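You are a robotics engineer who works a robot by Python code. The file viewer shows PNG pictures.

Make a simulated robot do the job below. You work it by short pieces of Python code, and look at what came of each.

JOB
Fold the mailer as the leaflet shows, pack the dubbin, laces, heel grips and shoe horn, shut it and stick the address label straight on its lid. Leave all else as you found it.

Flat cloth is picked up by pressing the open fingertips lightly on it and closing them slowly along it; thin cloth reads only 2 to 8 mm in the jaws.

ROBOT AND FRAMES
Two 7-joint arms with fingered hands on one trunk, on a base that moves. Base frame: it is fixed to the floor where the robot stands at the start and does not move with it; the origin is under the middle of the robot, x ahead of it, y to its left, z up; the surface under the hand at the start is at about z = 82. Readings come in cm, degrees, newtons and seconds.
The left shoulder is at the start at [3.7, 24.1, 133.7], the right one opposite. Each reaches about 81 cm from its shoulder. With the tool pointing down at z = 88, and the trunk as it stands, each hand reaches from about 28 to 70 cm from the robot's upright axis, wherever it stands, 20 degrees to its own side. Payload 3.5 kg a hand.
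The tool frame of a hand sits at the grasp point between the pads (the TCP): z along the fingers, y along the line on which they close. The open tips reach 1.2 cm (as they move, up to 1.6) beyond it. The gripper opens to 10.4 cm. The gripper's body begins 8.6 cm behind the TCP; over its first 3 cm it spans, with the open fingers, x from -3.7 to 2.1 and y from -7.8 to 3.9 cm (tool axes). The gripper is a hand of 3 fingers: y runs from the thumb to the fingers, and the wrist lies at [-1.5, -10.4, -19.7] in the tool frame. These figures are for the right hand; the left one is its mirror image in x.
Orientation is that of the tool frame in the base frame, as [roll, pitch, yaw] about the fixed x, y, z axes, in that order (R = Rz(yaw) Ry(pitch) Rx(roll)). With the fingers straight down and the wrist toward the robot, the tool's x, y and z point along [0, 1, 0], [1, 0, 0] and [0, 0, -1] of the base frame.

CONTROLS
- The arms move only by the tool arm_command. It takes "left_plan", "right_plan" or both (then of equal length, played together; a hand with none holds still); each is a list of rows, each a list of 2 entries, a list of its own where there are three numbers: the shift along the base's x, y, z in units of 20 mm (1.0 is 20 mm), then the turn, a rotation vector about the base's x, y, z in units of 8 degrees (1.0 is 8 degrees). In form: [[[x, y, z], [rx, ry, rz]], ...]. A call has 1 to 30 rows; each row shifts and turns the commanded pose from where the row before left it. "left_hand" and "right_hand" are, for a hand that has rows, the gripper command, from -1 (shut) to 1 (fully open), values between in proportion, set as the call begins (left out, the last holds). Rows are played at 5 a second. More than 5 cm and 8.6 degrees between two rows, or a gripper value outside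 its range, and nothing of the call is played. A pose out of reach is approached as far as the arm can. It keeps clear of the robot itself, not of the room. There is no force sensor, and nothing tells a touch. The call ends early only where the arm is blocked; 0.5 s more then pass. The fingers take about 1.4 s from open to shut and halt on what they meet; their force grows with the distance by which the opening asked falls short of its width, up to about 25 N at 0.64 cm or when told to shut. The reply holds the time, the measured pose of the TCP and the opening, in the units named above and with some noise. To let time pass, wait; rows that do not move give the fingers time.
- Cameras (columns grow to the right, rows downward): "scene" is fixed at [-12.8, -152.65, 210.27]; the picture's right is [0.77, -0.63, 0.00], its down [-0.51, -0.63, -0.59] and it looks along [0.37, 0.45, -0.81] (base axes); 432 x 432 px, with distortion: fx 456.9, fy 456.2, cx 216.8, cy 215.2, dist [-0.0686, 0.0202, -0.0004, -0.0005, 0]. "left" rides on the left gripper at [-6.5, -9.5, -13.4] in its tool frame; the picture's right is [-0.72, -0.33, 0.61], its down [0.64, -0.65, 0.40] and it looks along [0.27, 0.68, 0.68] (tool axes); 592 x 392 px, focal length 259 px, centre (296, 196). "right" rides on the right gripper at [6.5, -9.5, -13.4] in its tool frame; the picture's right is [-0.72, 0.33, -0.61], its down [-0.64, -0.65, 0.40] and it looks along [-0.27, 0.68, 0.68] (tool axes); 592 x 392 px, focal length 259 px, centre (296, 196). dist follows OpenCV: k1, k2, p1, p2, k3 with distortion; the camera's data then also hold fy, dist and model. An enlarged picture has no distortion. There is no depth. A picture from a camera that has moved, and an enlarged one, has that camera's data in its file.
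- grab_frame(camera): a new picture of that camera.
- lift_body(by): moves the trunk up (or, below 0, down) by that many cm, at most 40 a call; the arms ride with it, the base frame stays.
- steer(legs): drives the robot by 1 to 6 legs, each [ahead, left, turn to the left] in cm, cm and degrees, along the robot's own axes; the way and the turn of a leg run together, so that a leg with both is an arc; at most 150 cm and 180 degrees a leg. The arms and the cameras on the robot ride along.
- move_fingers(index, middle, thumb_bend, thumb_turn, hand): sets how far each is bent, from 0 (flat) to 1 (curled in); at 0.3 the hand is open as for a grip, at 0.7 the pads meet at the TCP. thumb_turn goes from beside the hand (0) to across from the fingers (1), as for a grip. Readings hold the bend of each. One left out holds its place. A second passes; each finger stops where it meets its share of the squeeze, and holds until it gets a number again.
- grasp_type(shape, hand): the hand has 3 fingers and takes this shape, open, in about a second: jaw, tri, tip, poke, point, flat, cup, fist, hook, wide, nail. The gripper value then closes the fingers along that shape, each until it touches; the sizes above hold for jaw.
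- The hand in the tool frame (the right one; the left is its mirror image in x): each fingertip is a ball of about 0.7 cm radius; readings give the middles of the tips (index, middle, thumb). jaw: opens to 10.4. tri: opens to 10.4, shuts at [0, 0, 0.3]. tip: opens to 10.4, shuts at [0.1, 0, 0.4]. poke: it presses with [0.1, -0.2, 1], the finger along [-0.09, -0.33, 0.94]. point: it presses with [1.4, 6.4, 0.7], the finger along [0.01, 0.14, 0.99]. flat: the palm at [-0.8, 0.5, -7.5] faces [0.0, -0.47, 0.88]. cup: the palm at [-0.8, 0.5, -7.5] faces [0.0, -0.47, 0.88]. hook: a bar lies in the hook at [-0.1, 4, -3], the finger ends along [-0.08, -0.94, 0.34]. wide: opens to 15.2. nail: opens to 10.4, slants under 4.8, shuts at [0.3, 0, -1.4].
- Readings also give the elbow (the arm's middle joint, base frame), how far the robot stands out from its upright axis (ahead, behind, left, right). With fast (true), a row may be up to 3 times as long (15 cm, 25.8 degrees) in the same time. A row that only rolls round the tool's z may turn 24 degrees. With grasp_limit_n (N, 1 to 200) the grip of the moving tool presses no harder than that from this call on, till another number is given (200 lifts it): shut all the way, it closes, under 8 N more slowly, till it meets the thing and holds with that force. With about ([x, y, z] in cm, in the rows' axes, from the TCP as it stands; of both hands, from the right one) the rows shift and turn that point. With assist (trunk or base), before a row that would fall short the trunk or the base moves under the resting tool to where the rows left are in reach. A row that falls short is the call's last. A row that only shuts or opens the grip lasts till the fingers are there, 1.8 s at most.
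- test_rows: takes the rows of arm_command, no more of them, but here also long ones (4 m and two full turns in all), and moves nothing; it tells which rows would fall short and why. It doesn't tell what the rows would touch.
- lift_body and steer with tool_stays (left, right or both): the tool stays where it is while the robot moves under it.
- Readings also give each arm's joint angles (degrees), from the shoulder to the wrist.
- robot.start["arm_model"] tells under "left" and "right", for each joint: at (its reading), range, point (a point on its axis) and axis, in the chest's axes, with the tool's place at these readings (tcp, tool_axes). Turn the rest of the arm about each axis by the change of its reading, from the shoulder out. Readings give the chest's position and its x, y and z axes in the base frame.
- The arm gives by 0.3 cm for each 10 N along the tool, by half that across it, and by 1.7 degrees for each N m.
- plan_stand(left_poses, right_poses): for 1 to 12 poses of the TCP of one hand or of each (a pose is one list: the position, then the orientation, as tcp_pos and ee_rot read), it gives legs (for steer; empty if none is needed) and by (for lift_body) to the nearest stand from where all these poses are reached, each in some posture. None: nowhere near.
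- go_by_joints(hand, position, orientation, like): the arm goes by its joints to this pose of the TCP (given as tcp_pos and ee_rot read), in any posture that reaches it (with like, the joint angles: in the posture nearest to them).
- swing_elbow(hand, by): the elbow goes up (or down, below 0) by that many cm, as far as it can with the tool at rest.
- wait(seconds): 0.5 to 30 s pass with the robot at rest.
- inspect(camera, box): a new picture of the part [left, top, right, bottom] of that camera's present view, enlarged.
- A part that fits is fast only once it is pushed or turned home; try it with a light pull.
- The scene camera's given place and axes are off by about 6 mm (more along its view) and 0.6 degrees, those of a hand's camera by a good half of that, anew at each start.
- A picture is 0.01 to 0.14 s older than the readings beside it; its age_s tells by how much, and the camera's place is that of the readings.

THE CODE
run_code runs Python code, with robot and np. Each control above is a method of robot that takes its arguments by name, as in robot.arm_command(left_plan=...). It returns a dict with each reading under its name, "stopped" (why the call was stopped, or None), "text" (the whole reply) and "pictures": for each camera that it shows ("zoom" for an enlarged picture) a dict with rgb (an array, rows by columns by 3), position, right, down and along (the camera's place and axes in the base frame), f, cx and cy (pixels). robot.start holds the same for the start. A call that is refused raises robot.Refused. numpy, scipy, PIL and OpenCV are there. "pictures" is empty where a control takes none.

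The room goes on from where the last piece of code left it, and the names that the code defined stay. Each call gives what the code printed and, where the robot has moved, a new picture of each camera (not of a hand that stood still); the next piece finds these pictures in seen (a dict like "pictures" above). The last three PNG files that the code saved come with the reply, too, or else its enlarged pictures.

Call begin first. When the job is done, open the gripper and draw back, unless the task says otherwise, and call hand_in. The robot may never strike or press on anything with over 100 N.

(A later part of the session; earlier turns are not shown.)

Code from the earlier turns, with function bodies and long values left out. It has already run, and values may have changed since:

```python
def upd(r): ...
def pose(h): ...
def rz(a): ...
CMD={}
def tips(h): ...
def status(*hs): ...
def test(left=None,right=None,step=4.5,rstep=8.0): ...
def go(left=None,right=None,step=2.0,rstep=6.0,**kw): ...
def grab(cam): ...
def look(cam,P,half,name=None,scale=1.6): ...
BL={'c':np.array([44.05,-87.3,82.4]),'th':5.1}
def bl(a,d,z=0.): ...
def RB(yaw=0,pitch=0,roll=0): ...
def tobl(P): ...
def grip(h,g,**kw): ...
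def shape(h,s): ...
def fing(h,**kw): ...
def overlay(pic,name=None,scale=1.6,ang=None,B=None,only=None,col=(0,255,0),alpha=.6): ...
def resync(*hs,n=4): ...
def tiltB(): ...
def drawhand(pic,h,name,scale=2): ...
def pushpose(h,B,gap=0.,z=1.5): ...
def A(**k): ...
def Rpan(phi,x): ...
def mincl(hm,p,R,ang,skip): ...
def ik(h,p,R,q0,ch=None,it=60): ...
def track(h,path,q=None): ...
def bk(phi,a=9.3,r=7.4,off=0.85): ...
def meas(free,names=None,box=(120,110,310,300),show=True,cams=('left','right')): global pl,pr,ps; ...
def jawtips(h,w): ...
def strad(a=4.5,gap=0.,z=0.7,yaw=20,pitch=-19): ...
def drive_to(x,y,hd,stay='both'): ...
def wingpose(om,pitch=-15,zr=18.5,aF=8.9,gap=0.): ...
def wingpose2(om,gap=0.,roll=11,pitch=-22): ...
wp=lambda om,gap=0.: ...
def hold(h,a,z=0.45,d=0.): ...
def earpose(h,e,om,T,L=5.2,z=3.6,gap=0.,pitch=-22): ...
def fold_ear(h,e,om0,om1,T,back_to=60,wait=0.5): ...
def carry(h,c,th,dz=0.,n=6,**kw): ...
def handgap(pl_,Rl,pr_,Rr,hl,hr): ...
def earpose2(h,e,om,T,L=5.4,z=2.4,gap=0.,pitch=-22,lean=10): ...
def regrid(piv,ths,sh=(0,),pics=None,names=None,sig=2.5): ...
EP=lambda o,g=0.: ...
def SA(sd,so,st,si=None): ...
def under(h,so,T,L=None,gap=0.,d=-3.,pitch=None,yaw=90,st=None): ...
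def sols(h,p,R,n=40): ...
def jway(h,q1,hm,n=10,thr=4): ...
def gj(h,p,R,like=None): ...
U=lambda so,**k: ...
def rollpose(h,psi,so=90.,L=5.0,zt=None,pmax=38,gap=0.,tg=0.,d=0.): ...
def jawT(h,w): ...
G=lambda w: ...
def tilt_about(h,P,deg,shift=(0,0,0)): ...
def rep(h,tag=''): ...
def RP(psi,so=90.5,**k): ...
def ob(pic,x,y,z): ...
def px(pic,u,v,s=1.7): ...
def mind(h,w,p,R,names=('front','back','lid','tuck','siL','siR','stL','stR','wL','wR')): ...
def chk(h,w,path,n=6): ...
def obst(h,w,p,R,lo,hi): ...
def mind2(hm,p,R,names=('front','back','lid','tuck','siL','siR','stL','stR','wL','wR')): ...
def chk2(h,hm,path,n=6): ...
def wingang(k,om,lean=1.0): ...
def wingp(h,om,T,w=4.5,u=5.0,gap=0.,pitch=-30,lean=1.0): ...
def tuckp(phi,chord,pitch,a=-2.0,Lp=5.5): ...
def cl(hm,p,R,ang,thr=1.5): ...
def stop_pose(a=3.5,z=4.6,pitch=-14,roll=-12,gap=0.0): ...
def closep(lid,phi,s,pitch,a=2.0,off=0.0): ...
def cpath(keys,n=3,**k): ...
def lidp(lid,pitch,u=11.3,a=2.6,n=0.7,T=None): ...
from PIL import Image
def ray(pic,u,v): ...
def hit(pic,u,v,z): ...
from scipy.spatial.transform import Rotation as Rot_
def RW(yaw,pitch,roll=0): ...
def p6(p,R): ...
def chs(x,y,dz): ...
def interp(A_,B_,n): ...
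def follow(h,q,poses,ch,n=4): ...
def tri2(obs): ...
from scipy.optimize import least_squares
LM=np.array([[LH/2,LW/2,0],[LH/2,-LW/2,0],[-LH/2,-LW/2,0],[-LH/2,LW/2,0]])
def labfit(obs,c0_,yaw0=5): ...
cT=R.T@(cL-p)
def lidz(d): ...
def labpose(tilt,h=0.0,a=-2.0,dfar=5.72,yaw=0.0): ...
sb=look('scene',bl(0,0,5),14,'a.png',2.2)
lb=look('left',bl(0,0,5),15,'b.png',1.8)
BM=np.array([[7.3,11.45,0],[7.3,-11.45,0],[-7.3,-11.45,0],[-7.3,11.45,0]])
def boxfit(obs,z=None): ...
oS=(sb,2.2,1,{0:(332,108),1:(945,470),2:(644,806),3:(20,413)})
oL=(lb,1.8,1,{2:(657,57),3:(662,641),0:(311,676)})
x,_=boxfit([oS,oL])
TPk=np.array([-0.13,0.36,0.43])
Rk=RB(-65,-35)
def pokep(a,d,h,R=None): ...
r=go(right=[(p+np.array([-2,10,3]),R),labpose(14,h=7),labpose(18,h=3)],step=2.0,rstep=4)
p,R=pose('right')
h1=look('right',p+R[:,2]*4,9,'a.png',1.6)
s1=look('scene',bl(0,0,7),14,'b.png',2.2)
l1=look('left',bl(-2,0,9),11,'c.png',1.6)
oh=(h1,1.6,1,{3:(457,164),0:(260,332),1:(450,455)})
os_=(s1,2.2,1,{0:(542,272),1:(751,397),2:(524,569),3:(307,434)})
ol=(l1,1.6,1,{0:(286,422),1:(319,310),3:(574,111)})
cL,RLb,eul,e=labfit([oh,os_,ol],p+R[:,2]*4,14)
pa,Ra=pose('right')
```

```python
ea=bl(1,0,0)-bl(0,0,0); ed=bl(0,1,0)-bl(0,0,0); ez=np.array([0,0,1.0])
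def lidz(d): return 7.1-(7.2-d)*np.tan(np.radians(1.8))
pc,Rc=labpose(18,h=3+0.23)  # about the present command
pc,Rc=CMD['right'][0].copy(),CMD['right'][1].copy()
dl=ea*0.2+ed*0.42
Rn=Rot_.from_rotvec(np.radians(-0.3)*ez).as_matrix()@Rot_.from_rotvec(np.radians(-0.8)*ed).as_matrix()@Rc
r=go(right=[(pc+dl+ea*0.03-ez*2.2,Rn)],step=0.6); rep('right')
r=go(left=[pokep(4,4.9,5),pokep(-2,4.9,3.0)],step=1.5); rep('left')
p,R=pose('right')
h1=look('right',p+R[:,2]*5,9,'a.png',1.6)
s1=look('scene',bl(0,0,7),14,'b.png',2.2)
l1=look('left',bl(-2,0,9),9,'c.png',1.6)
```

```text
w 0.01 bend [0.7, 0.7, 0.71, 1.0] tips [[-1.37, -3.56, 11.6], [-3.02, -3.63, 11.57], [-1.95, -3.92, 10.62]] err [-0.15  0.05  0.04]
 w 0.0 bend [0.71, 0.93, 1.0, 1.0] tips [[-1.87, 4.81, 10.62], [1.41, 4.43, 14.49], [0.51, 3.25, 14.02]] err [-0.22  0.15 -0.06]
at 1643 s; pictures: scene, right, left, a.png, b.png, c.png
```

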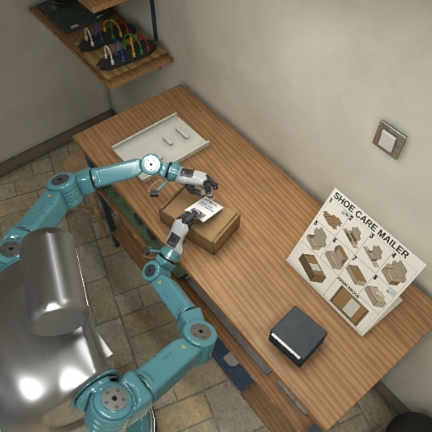

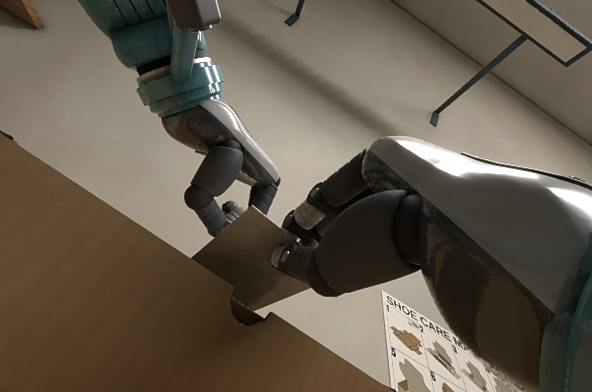

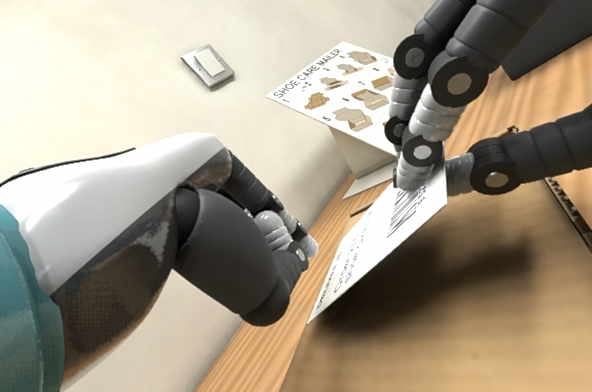

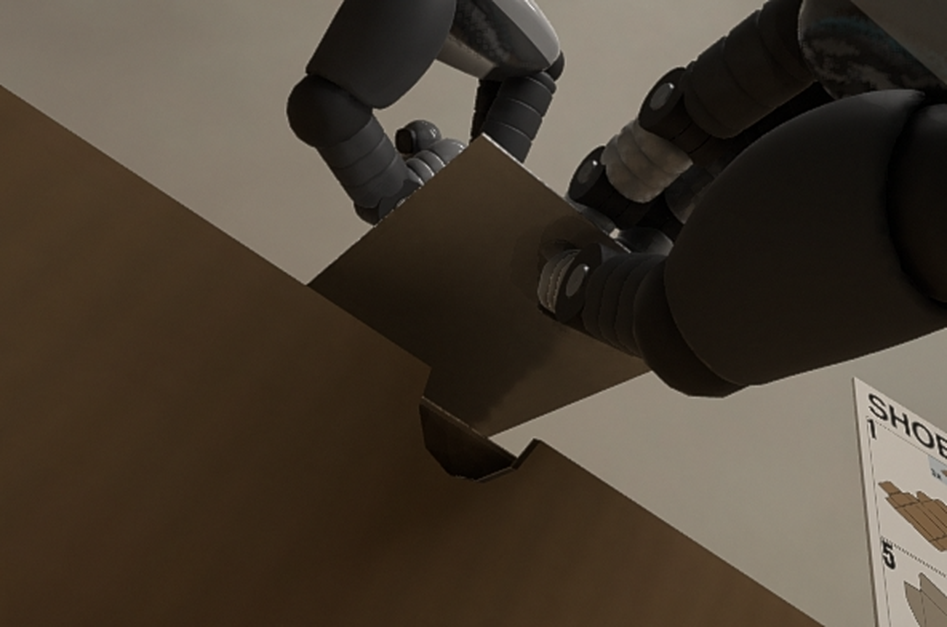

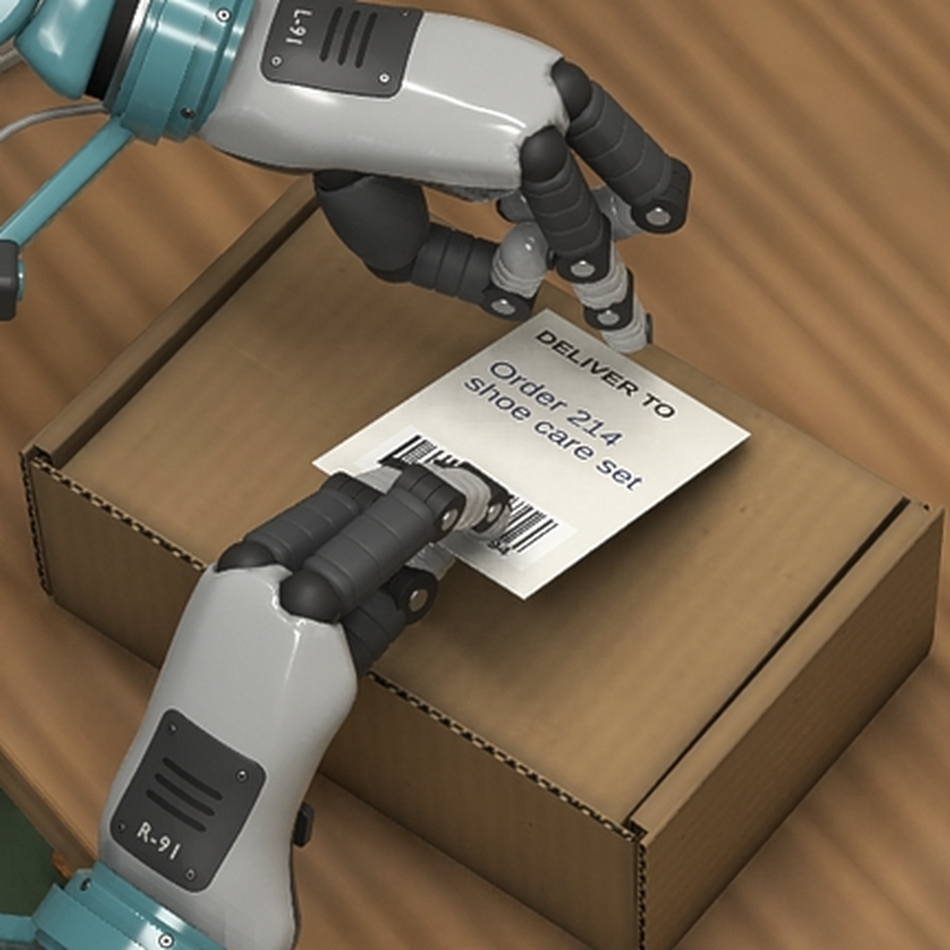

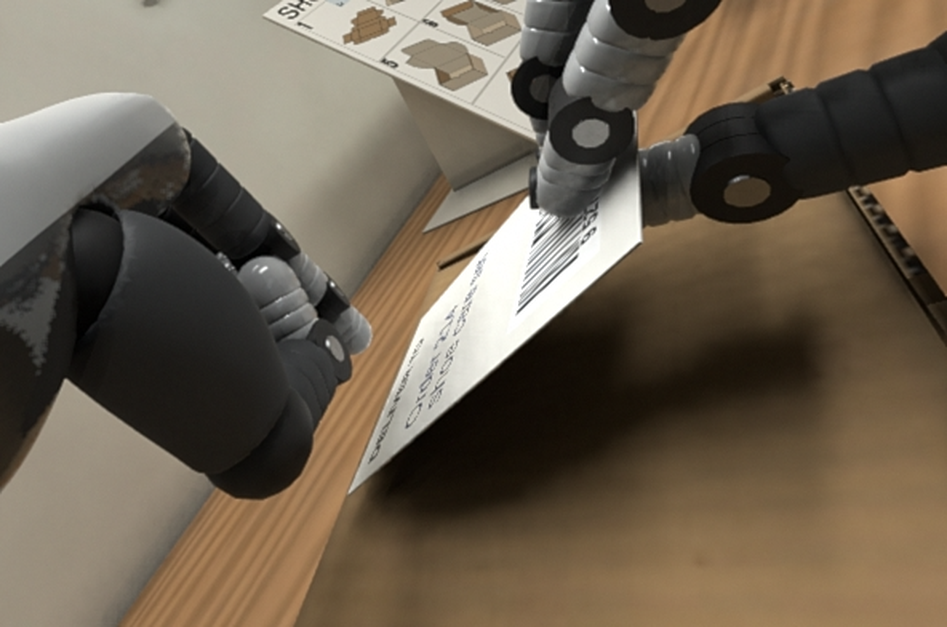

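```python
os_=(s1,2.2,1,{0:(546,309),1:(751,434),2:(525,600),3:(312,464)}); ol=(l1,1.6,1,{0:(349,493),1:(421,320),3:(641,242)}); oh=(h1,1.6,1,{3:(483,134)})
for obs in ([oh,os_,ol],[os_,ol]):
    cL,RLb,eul,e=labfit(obs,p+R[:,2]*4,14)
    print(np.round(eul,2),round(e,2),'yaw-th',round(eul[2]-BL['th'],2),[np.round(tobl(x),2).tolist() for x in cL+LM@RLb.T])
```

```text
[ 0.51 19.41 13.78] 0.11 yaw-th -0.35 [[1.85, 5.68, 7.97], [-5.76, 5.61, 7.91], [-5.7, -5.17, 11.71], [1.92, -5.11, 11.77]]
[ 0.67 19.58 13.91] 0.1 yaw-th -0.22 [[1.86, 5.64, 8.0], [-5.76, 5.58, 7.92], [-5.72, -5.19, 11.75], [1.9, -5.13, 11.83]]
at 1643 s; pictures: none, as the robot has not moved
```

```python
pc,Rc=CMD['right'][0].copy(),CMD['right'][1].copy()
r=go(right=[(pc-ez*1.05,Rc)],step=0.3); rep('right')
r=go(left=[pokep(-1.85,4.85,0.9)],step=0.6); rep('left')
l0=look('left',bl(-2,2,8),8,'a.png',1.6)
r=go(left=[pokep(-1.85,4.85,0.0)],step=0.2); rep('left')
l1=look('left',bl(-2,2,8),8,'c.png',1.6)
s1=look('scene',bl(0,0,7),14,'b.png',2.2)
```

```text
w 0.01 bend [0.71, 0.71, 0.71, 1.0] tips [[-1.21, -3.51, 10.55], [-2.94, -3.64, 10.58], [-1.8, -4.04, 9.57]] err [-0.07  0.03  0.1 ]
 w 0.0 bend [0.71, 0.93, 1.0, 1.0] tips [[-1.42, 4.53, 8.48], [1.86, 4.15, 12.35], [0.96, 2.98, 11.87]] err [ 0.08 -0.08 -0.11]
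 w 0.0 bend [0.71, 0.93, 1.0, 1.0] tips [[-1.64, 4.63, 8.03], [1.83, 4.24, 11.86], [0.93, 3.07, 11.39]] err [0.03 0.02 0.32]
at 1649 s; pictures: scene, right, left, a.png, c.png, b.png
```

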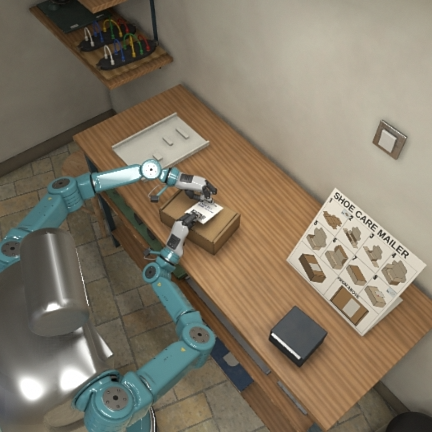

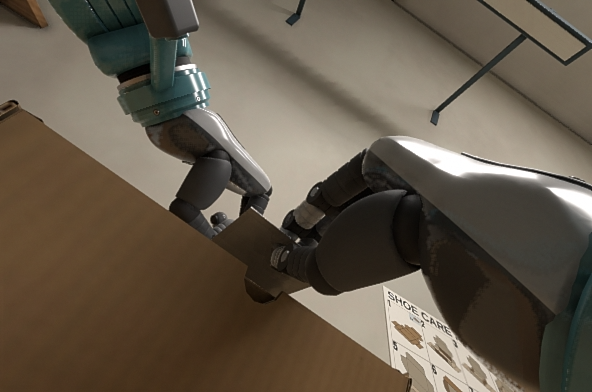

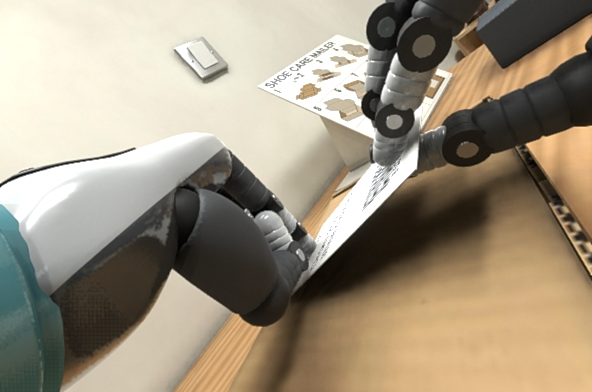

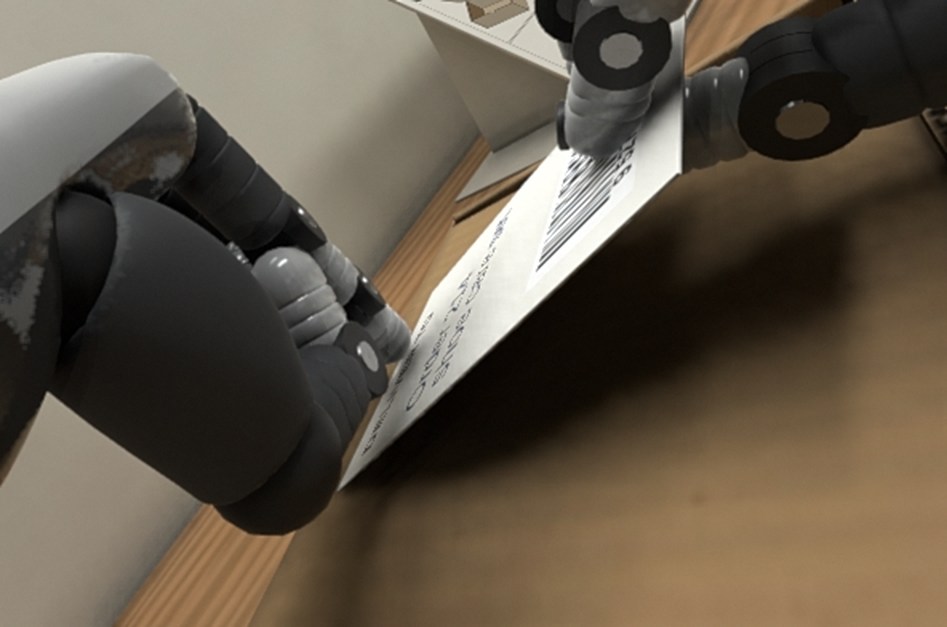

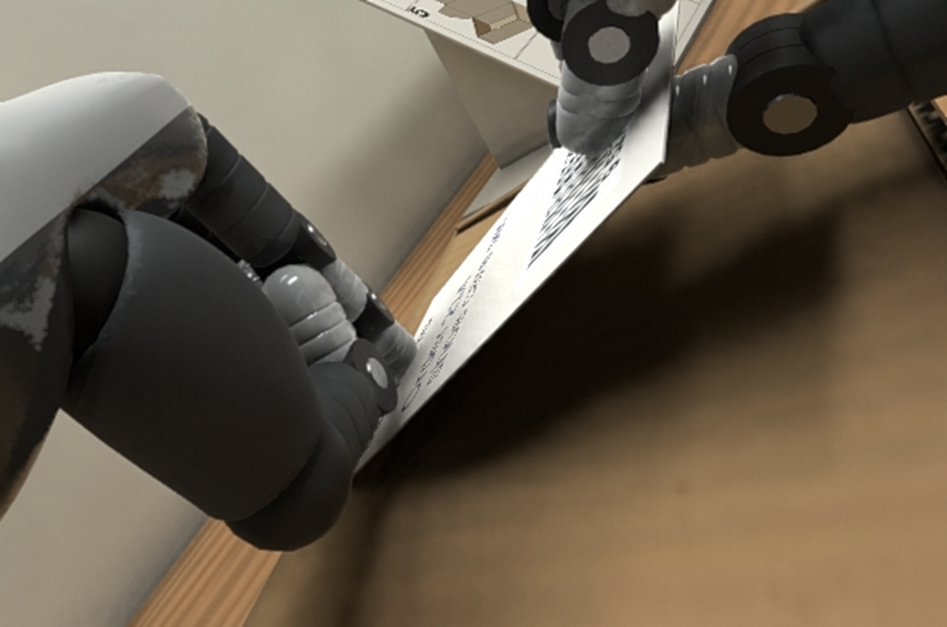

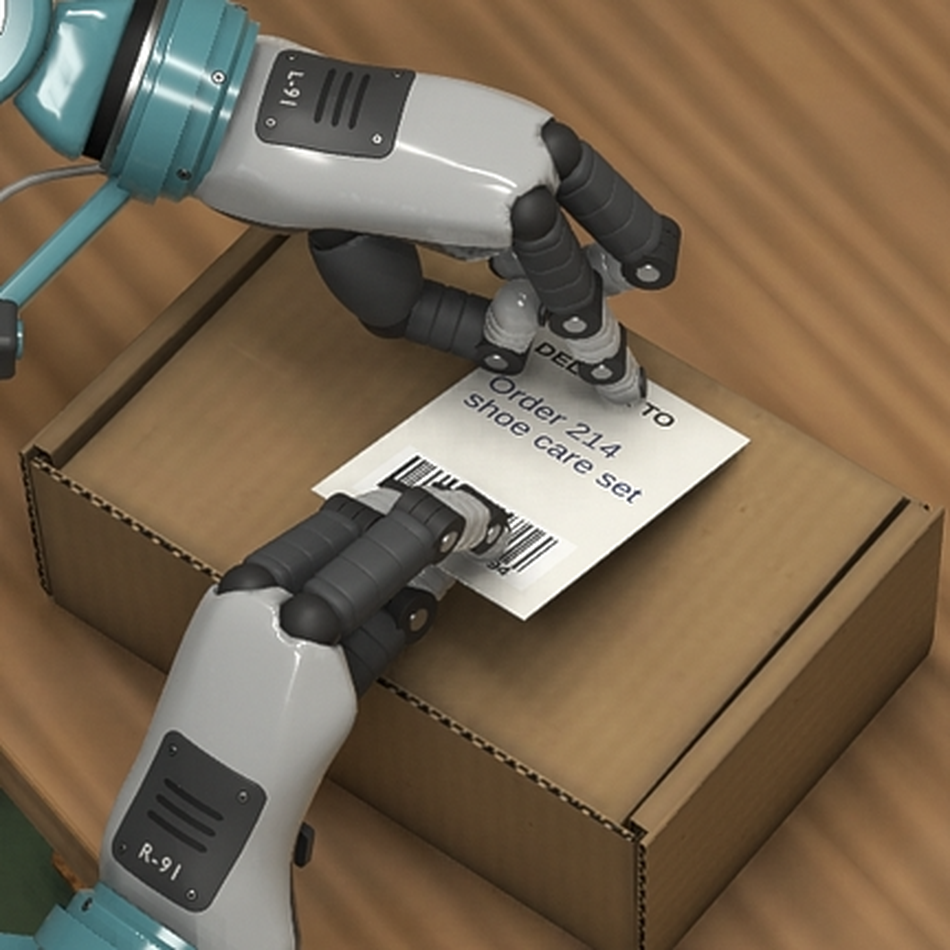

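```python
fing('right',index=0.55,middle=0.55,thumb_bend=0.69); rep('right')
l0=look('left',bl(-2,0,8),8,'a.png',1.4)
pc,Rc=CMD['right'][0].copy(),CMD['right'][1].copy()
r=go(right=[(pc-ed*1.2-ez*0.1,Rc),(pc-ed*3.2-ez*0.1,Rc)],step=0.25); rep('right'); rep('left')
l1=look('left',bl(-2,0,8),8,'c.png',1.4)
s1=look('scene',bl(0,0,7),14,'b.png',2.2)
```

```text
w 1.91 bend [0.57, 0.56, 0.68, 1.0] tips [[-1.3, -3.15, 12.27], [-2.97, -3.26, 12.37], [-1.9, -4.03, 9.07]] err [-0.09 -0.05  0.08]
 w 2.11 bend [0.55, 0.56, 0.68, 1.0] tips [[-1.26, -6.37, 12.55], [-3.0, -6.4, 12.51], [-1.72, -7.24, 9.19]] err [ 0.   -0.04  0.15]
 w 0.0 bend [0.69, 0.93, 1.0, 1.0] tips [[-1.69, 4.77, 7.64], [1.9, 4.21, 11.51], [1.01, 3.04, 11.03]] err [ 0.12 -0.02 -0.05]
at 1657 s; pictures: scene, right, left, a.png, c.png, b.png
```

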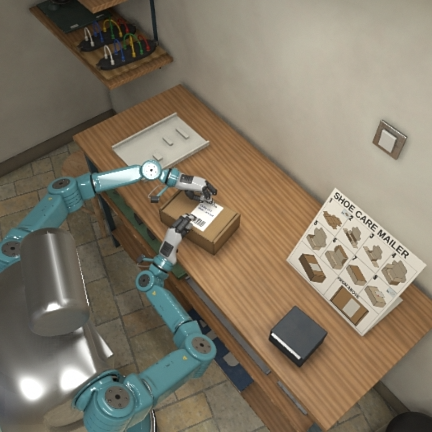

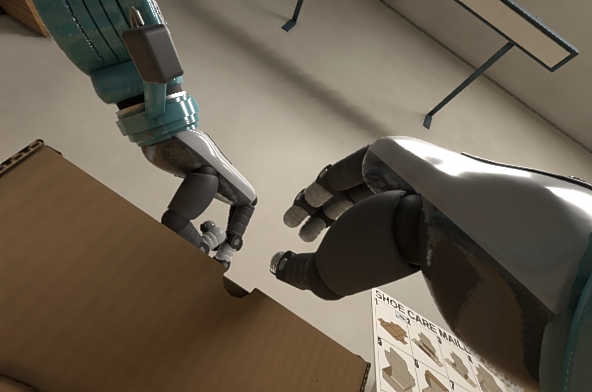

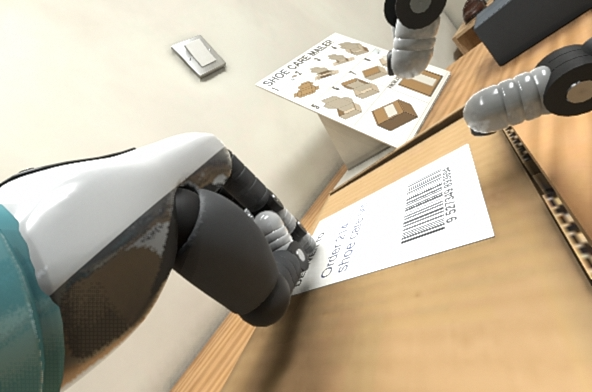

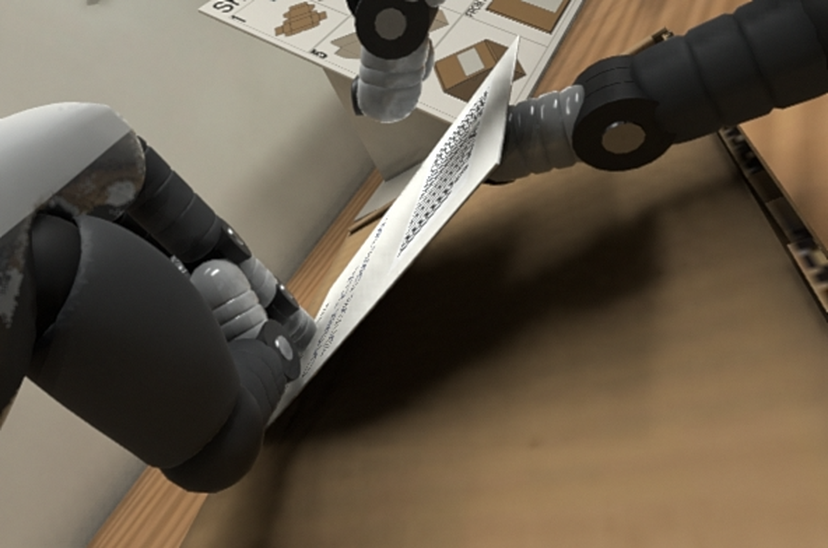

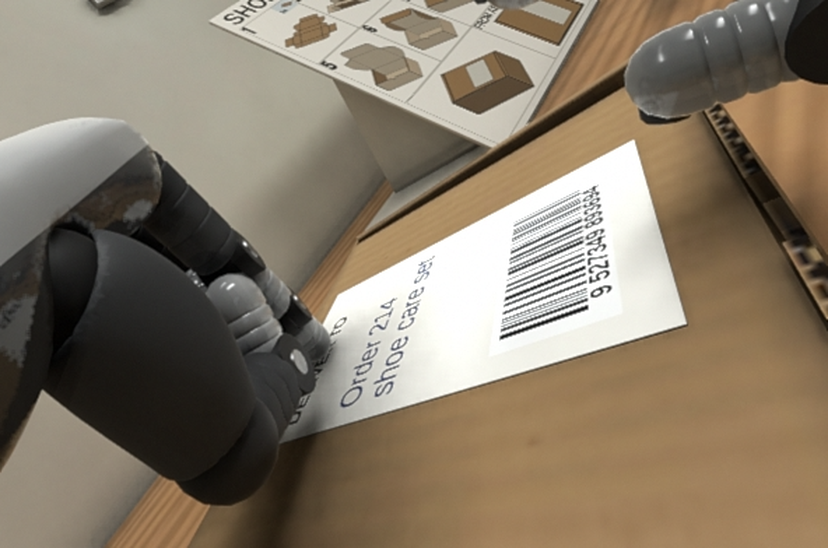

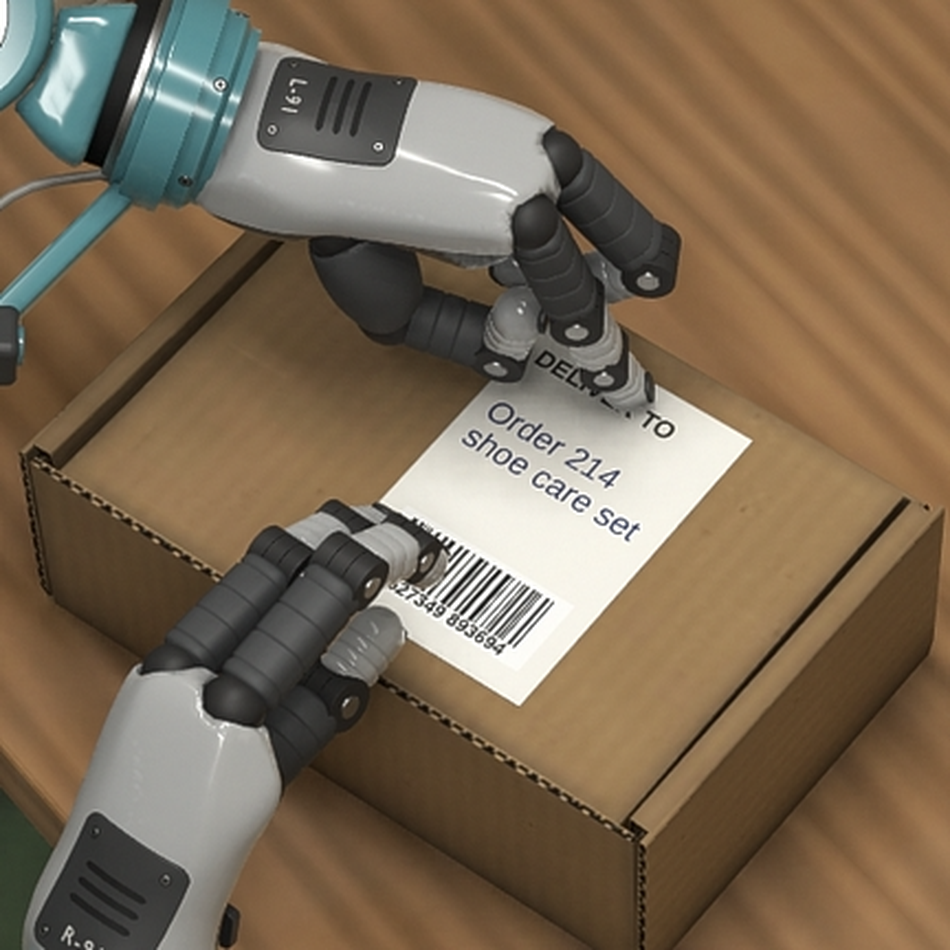

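```python
pc,Rc=CMD['right'][0].copy(),CMD['right'][1].copy()
pathR=[(pc-ed*5+ez*3,Rc),(np.array([26,-108,100.]),RW(10,-60))]
print(test(right=pathR))
r=go(right=pathR,step=2); print(r['ok'])
r=go(left=[pokep(-1.85,4.85,-0.4)],step=0.15); upd(robot.wait(seconds=1)); rep('left')
r=go(left=[pokep(-1.85,4.85,1.5),pokep(9,3,5)],step=1.0)
s1=look('scene',bl(0,0,7),14,'b.png',2.2)
```

```text
right hand would fall short: row 8 (row 8: joint 4 at its end (1 is at the shoulder); short by 2.7 cm and 2.0 degrees; the last pose is in reach with the trunk moved by 5.0 cm; with assist the robot looks for a place from which the rows are in reach)
right fingertips at the last pose, as now bent (base frame): [[27.5, -107.2, 102.2], [27.8, -108.8, 102.2], [25.7, -108.1, 99.3]]
!! ['right hand out of reach, approached as far as the arm can: row 14 (row 14: joint 4 at its end (1 is at the shoulder); short by 0.9 cm and 1.0 degrees)']
False
 w 0.0 bend [0.69, 0.93, 1.0, 1.0] tips [[-1.7, 4.77, 7.47], [1.89, 4.19, 11.32], [0.99, 3.03, 10.85]] err [ 0.1  -0.01  0.18]
at 1667 s; pictures: scene, right, left, b.png
```

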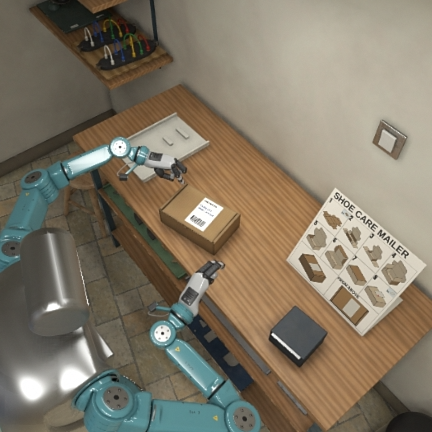

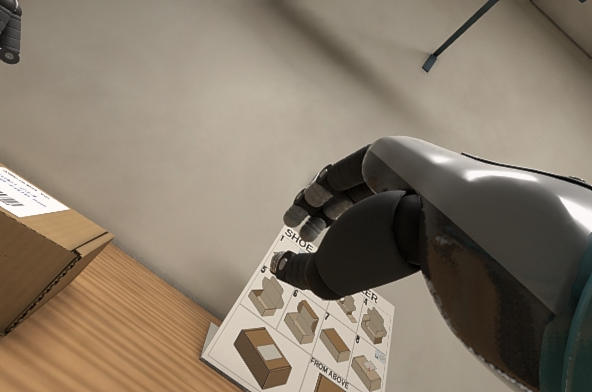

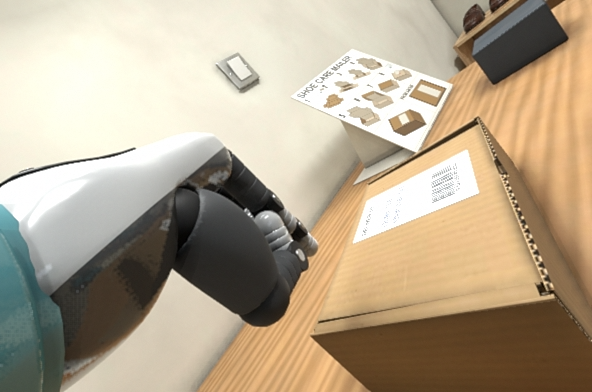

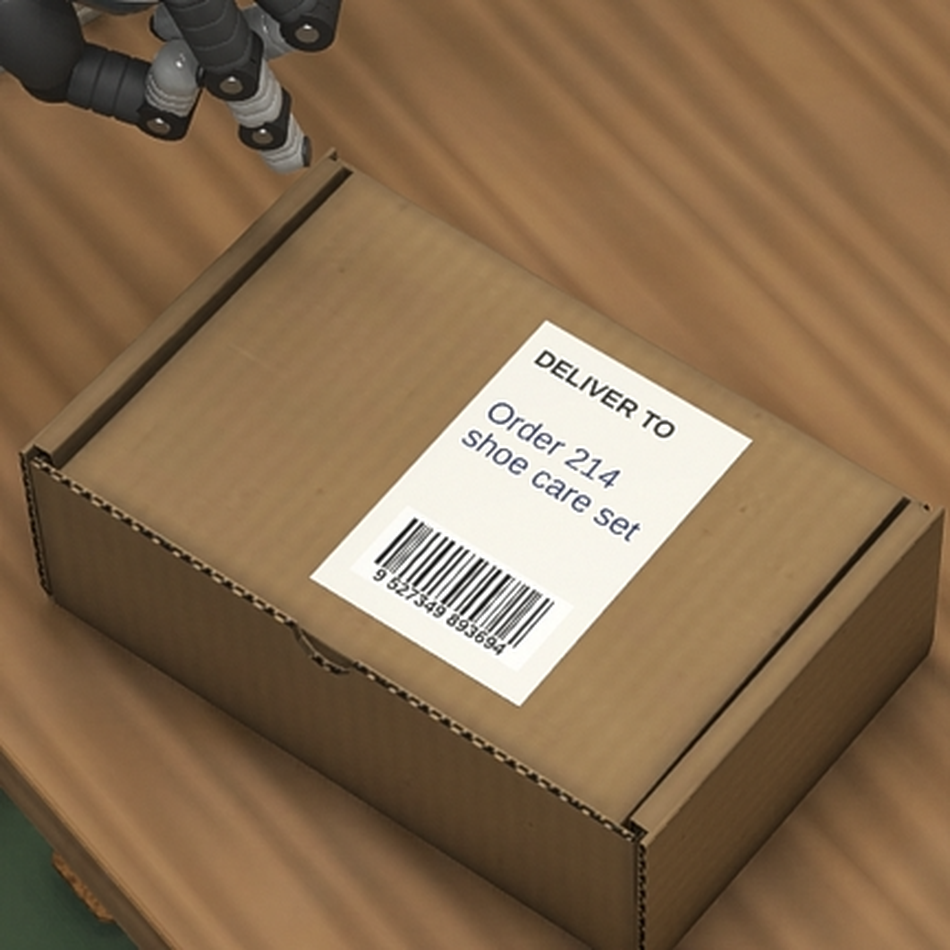

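```python
def labmeas(pic,s,lab,box):
    f=lambda uv,z: hit(pic,(uv[0]+.5)/s-.5,(uv[1]+.5)/s-.5,z)
    Bq=np.array([f(uv,89.45) for uv in box]); Lq=np.array([f(uv,z) for uv,z in zip(lab,(89.45,89.45,89.15,89.15))])
    def yaw(P):
        v=(P[0]+P[1]-P[2]-P[3]); w=(P[0]+P[3]-P[1]-P[2]); return np.degrees(np.arctan2(v[1],v[0])),np.degrees(np.arctan2(w[1],w[0]))-90
    yb=yaw(Bq); yl=yaw(Lq); dv=rz(-np.mean(yb))@(Lq.mean(0)-Bq.mean(0))
    print('box yaw',np.round(yb,2),'label yaw',np.round(yl,2),'centre d,a',np.round(dv[:2],2))
labmeas(s1,2.2,[(546,320),(752,440),(521,706),(310,578)],[(332,149),(944,509),(644,843),(20,452)])
def press(a,d,depth=0.5,hold=3):
    r=go(left=[pokep(a,d,0.9)],step=1.5)
    pp,RR=pokep(a,d,-depth)
    r=go(left=[pokep(a,d,0.1),(pp,RR)],step=0.3)
    upd(robot.wait(seconds=0.8))
    p_,R_=pose('left'); e=p_-pp; t=tobl(tips('left')[0])
    r=go(left=[pokep(a,d,0.9)],step=0.6)
    print((a,d),'err z',round(e[2],2),'tip',np.round(t,2),r['ok'])
r=go(left=[pokep(-2,0,3)],step=2)
for a,d in [(-2.1,0.1),(-2.1,-4.3),(-2.1,4.4)]: press(a,d,0.55)
s1=look('scene',bl(0,0,7),14,'b.png',1.6)
```

```text
box yaw [13.89 14.22] label yaw [15.05 14.77] centre d,a [ 0.2 -1.8]
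(-2.1, 0.1) err z 0.43 tip [-1.79 -0.15  7.47] True
(-2.1, -4.3) err z 0.45 tip [-1.77 -4.67  7.31] True
(-2.1, 4.4) err z 0.47 tip [-1.89  4.26  7.64] True
at 1682 s; pictures: scene, left, b.png
```

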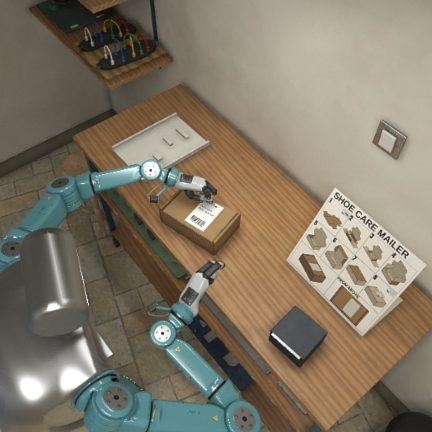

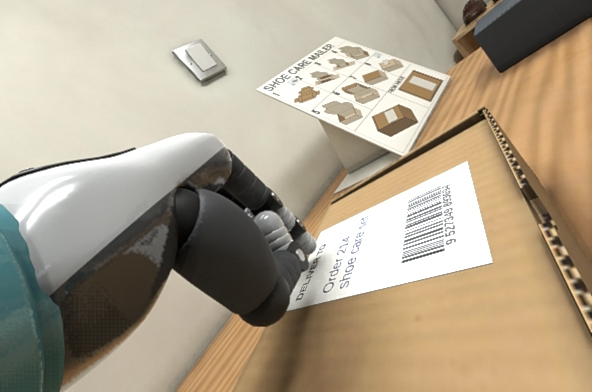

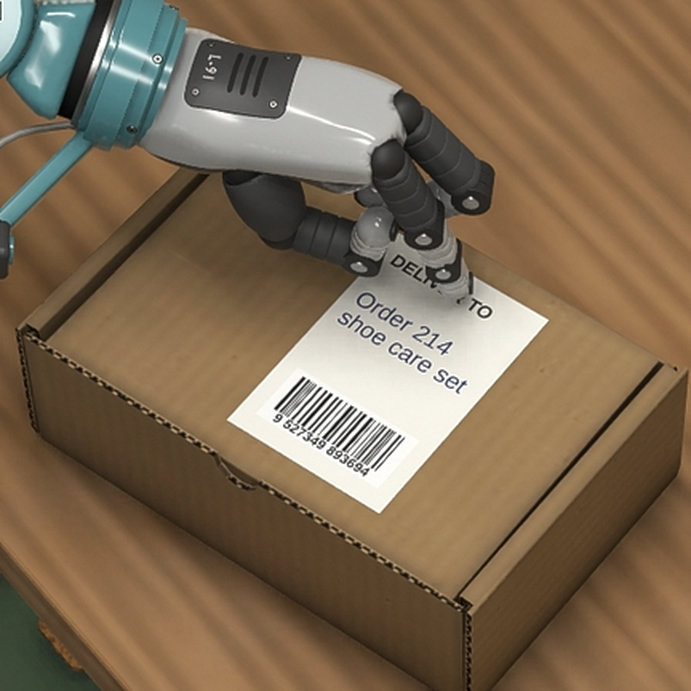

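```python
for a,d in [(0.7,5.2),(0.7,1.9),(0.7,-1.4),(0.7,-4.4),(-4.8,-4.5),(-4.8,-1.4),(-4.8,1.9),(-4.8,5.1),(-2.1,2.3),(-2.1,-2.1)]: press(a,d,0.45)
r=go(left=[pokep(-2,0,3),pokep(10,3,6)],step=1.5)
s1=look('scene',bl(0,0,7),14,'b.png',2.2)
```

```text
(0.7, 5.2) err z 0.4 tip [0.83 5.11 7.56] True
(0.7, 1.9) err z 0.53 tip [0.89 1.81 7.68] True
(0.7, -1.4) err z 0.46 tip [ 1.06 -1.77  7.37] True
(0.7, -4.4) err z 0.38 tip [ 0.93 -4.51  7.34] True
(-4.8, -4.5) err z 0.43 tip [-4.71 -4.73  7.41] True
(-4.8, -1.4) err z 0.37 tip [-4.63 -1.52  7.46] True
(-4.8, 1.9) err z 0.43 tip [-4.38  1.78  7.51] True
(-4.8, 5.1) err z 0.3 tip [-4.66  4.9   7.57] True
(-2.1, 2.3) err z 0.39 tip [-1.92  2.18  7.56] True
(-2.1, -2.1) err z 0.36 tip [-1.91 -2.33  7.43] True
at 1726 s; pictures: scene, left, b.png
```

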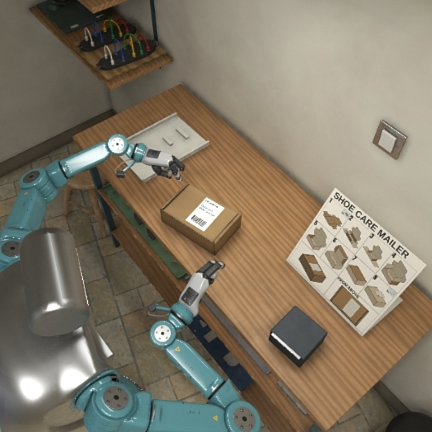

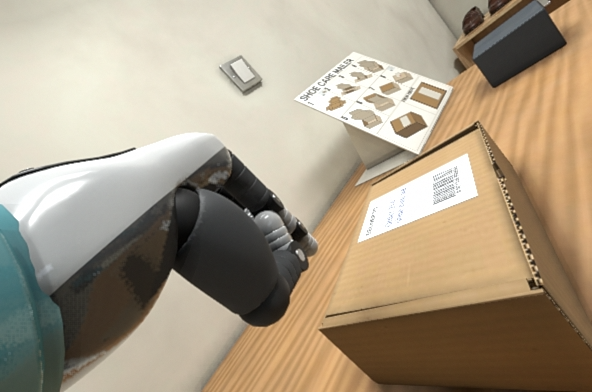

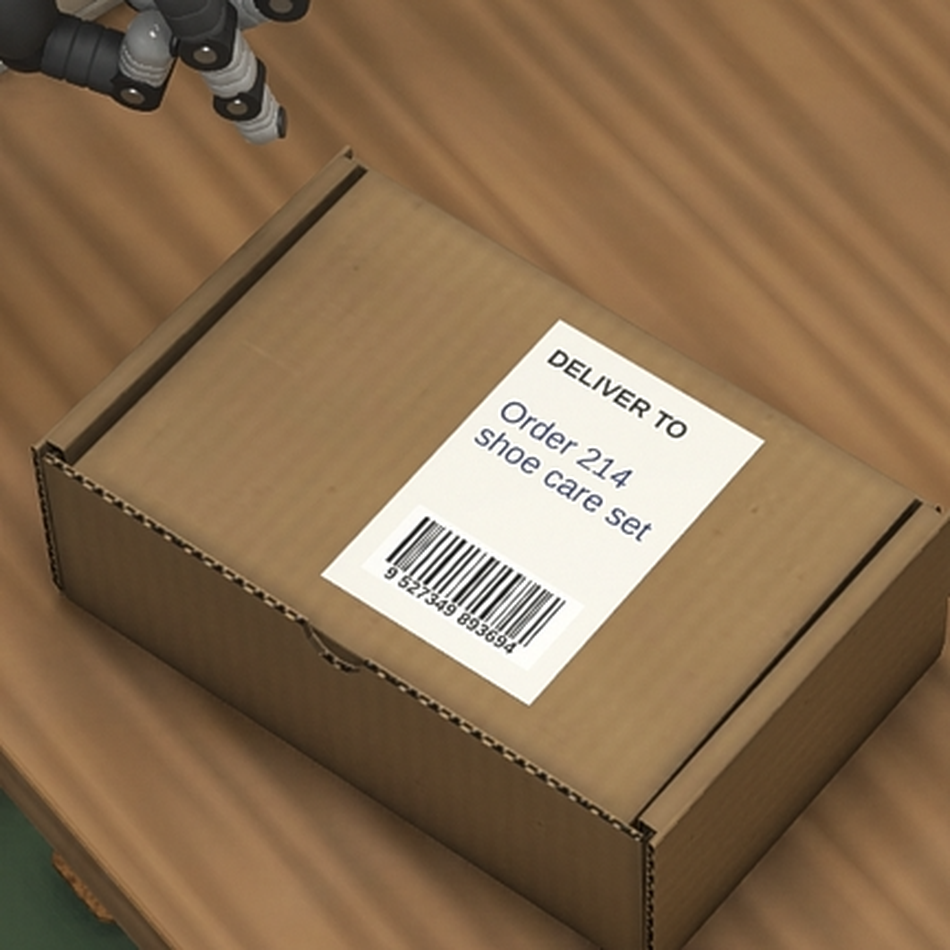

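```python
labmeas(s1,2.2,[(559,319),(765,441),(529,706),(320,576)],[(347,146),(956,512),(653,844),(32,447)])
s0=look('scene',bl(0,0,7),16,'a.png',2.2)
r=go(left=[pokep(-2,0.3,3),pokep(-2,0.3,0.6)],step=1.5)
r=go(left=[pokep(-2,0.3,-0.15)],step=0.2); rep('left')
r=go(left=[pokep(-2.6,-0.3,-0.15)],step=0.15); rep('left')
r=go(left=[pokep(-2.6,-0.3,1.5),pokep(10,3,6)],step=1.2)
s2=look('scene',bl(0,0,7),16,'b.png',2.2)
```

```text
box yaw [13.39 13.63] label yaw [14.43 14.18] centre d,a [ 0.18 -1.79]
 w 0.0 bend [0.71, 0.93, 1.0, 1.0] tips [[-1.82, 0.02, 7.56], [1.52, -0.4, 11.39], [0.58, -1.55, 10.85]] err [-0.11 -0.06  0.13]
 w 0.0 bend [0.71, 0.93, 1.0, 1.0] tips [[-2.22, -0.4, 7.49], [1.08, -0.81, 11.39], [0.13, -1.97, 10.85]] err [0.03 0.12 0.16]
at 1737 s; pictures: scene, a.png, b.png
```

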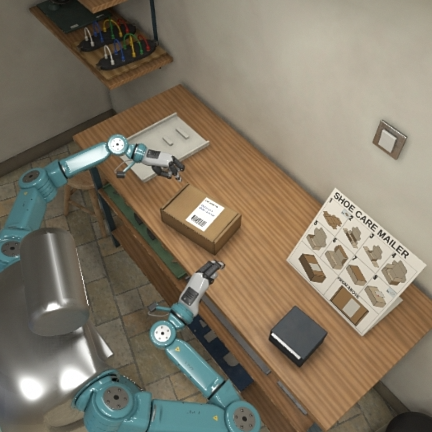

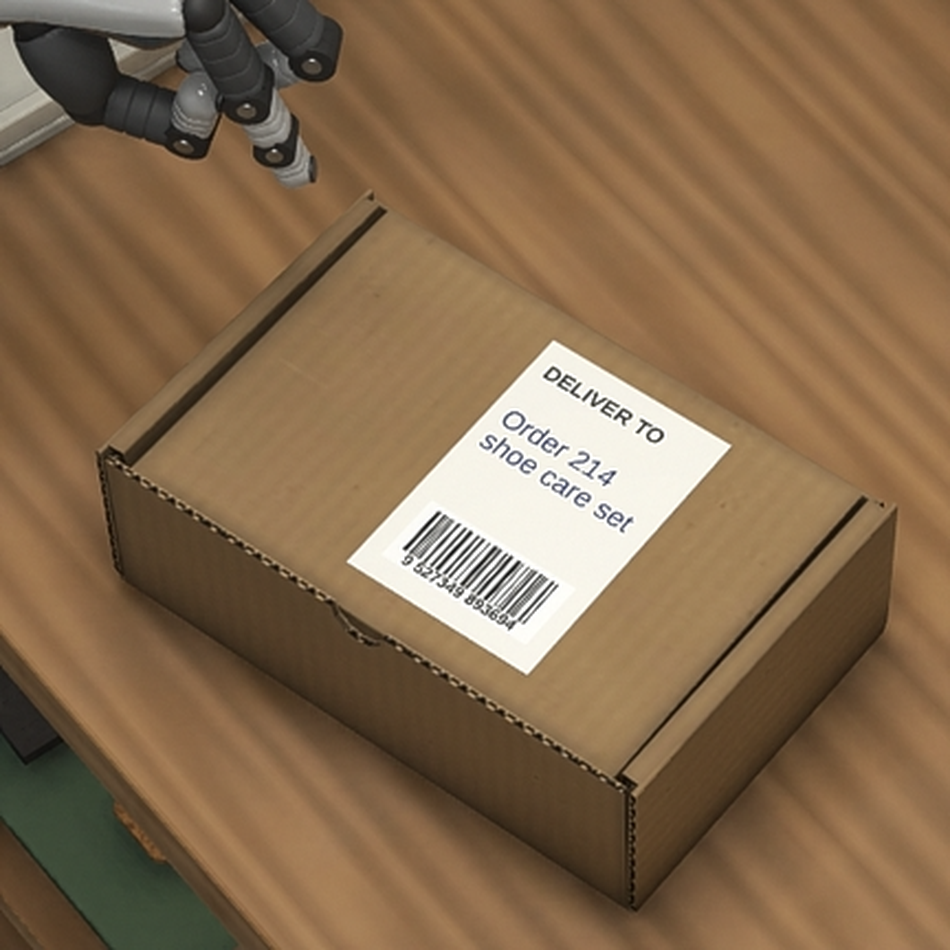

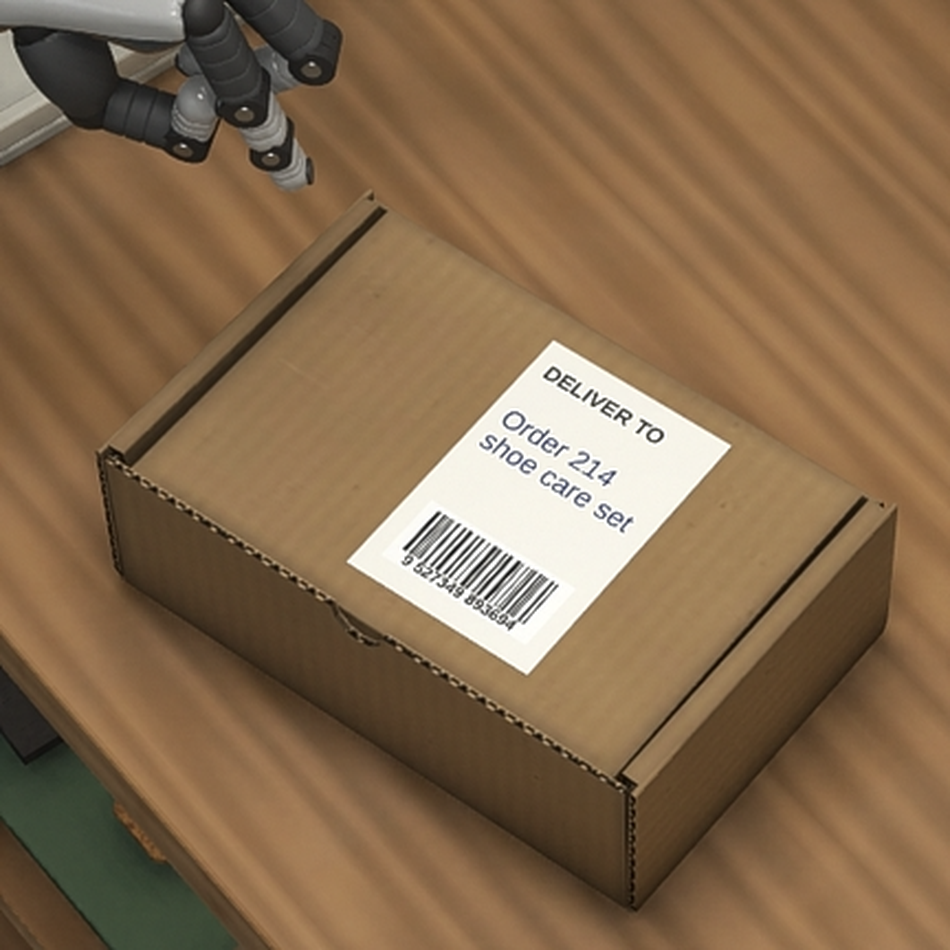

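```python
pL,RL=pose('left')
r=go(left=[(pL+np.array([-6,5,5.]),RL)],step=2); print(r['ok'])
r=robot.lift_body(by=14); upd(r); print(r['stopped'])
shape('left','jaw'); shape('right','jaw'); resync('left','right')
grip('left',1,grasp_limit_n=200); grip('right',1)
upd(robot.wait(seconds=25)); status()
ps=grab('scene'); st=robot.start['pictures']['scene']['rgb']
Image.fromarray(np.hstack([st,ps['rgb']])).resize((1728,864),Image.LANCZOS).save('a.png')
s3=look('scene',bl(0,0,7),16,'b.png',2.2)
l3=look('left',bl(0,0,5),15,'c.png',1.6)
```

```text
True
None
left p [ 34.71 -64.22 114.71] err [0. 0. 0.] roterr [ 0. -0. -0.] w 9.87 bend [0.3, 0.3, 0.34, 0.98] 
   tips [[37.35, -68.44, 117.84], [38.73, -67.56, 117.82], [31.7, -60.6, 111.15]] 
   q [63.6, 48.0, -19.5, 72.6, 103.6, -69.2, -46.0] elbow [-1.63, -50.22, 111.98]
right p [  26.4  -105.28  113.53] err [0.   0.   0.01] roterr [ 0.  0. -0.] w 10.38 bend [0.3, 0.3, 0.3, 0.97] 
   tips [[29.27, -104.16, 118.57], [29.7, -105.86, 118.58], [23.77, -105.74, 108.09]] 
   q [31.2, 21.5, -37.1, 134.3, -25.5, -58.0, 44.4] elbow [-6.55, -129.27, 95.75]
at 1770 s; pictures: scene, right, left, a.png, b.png, c.png
```

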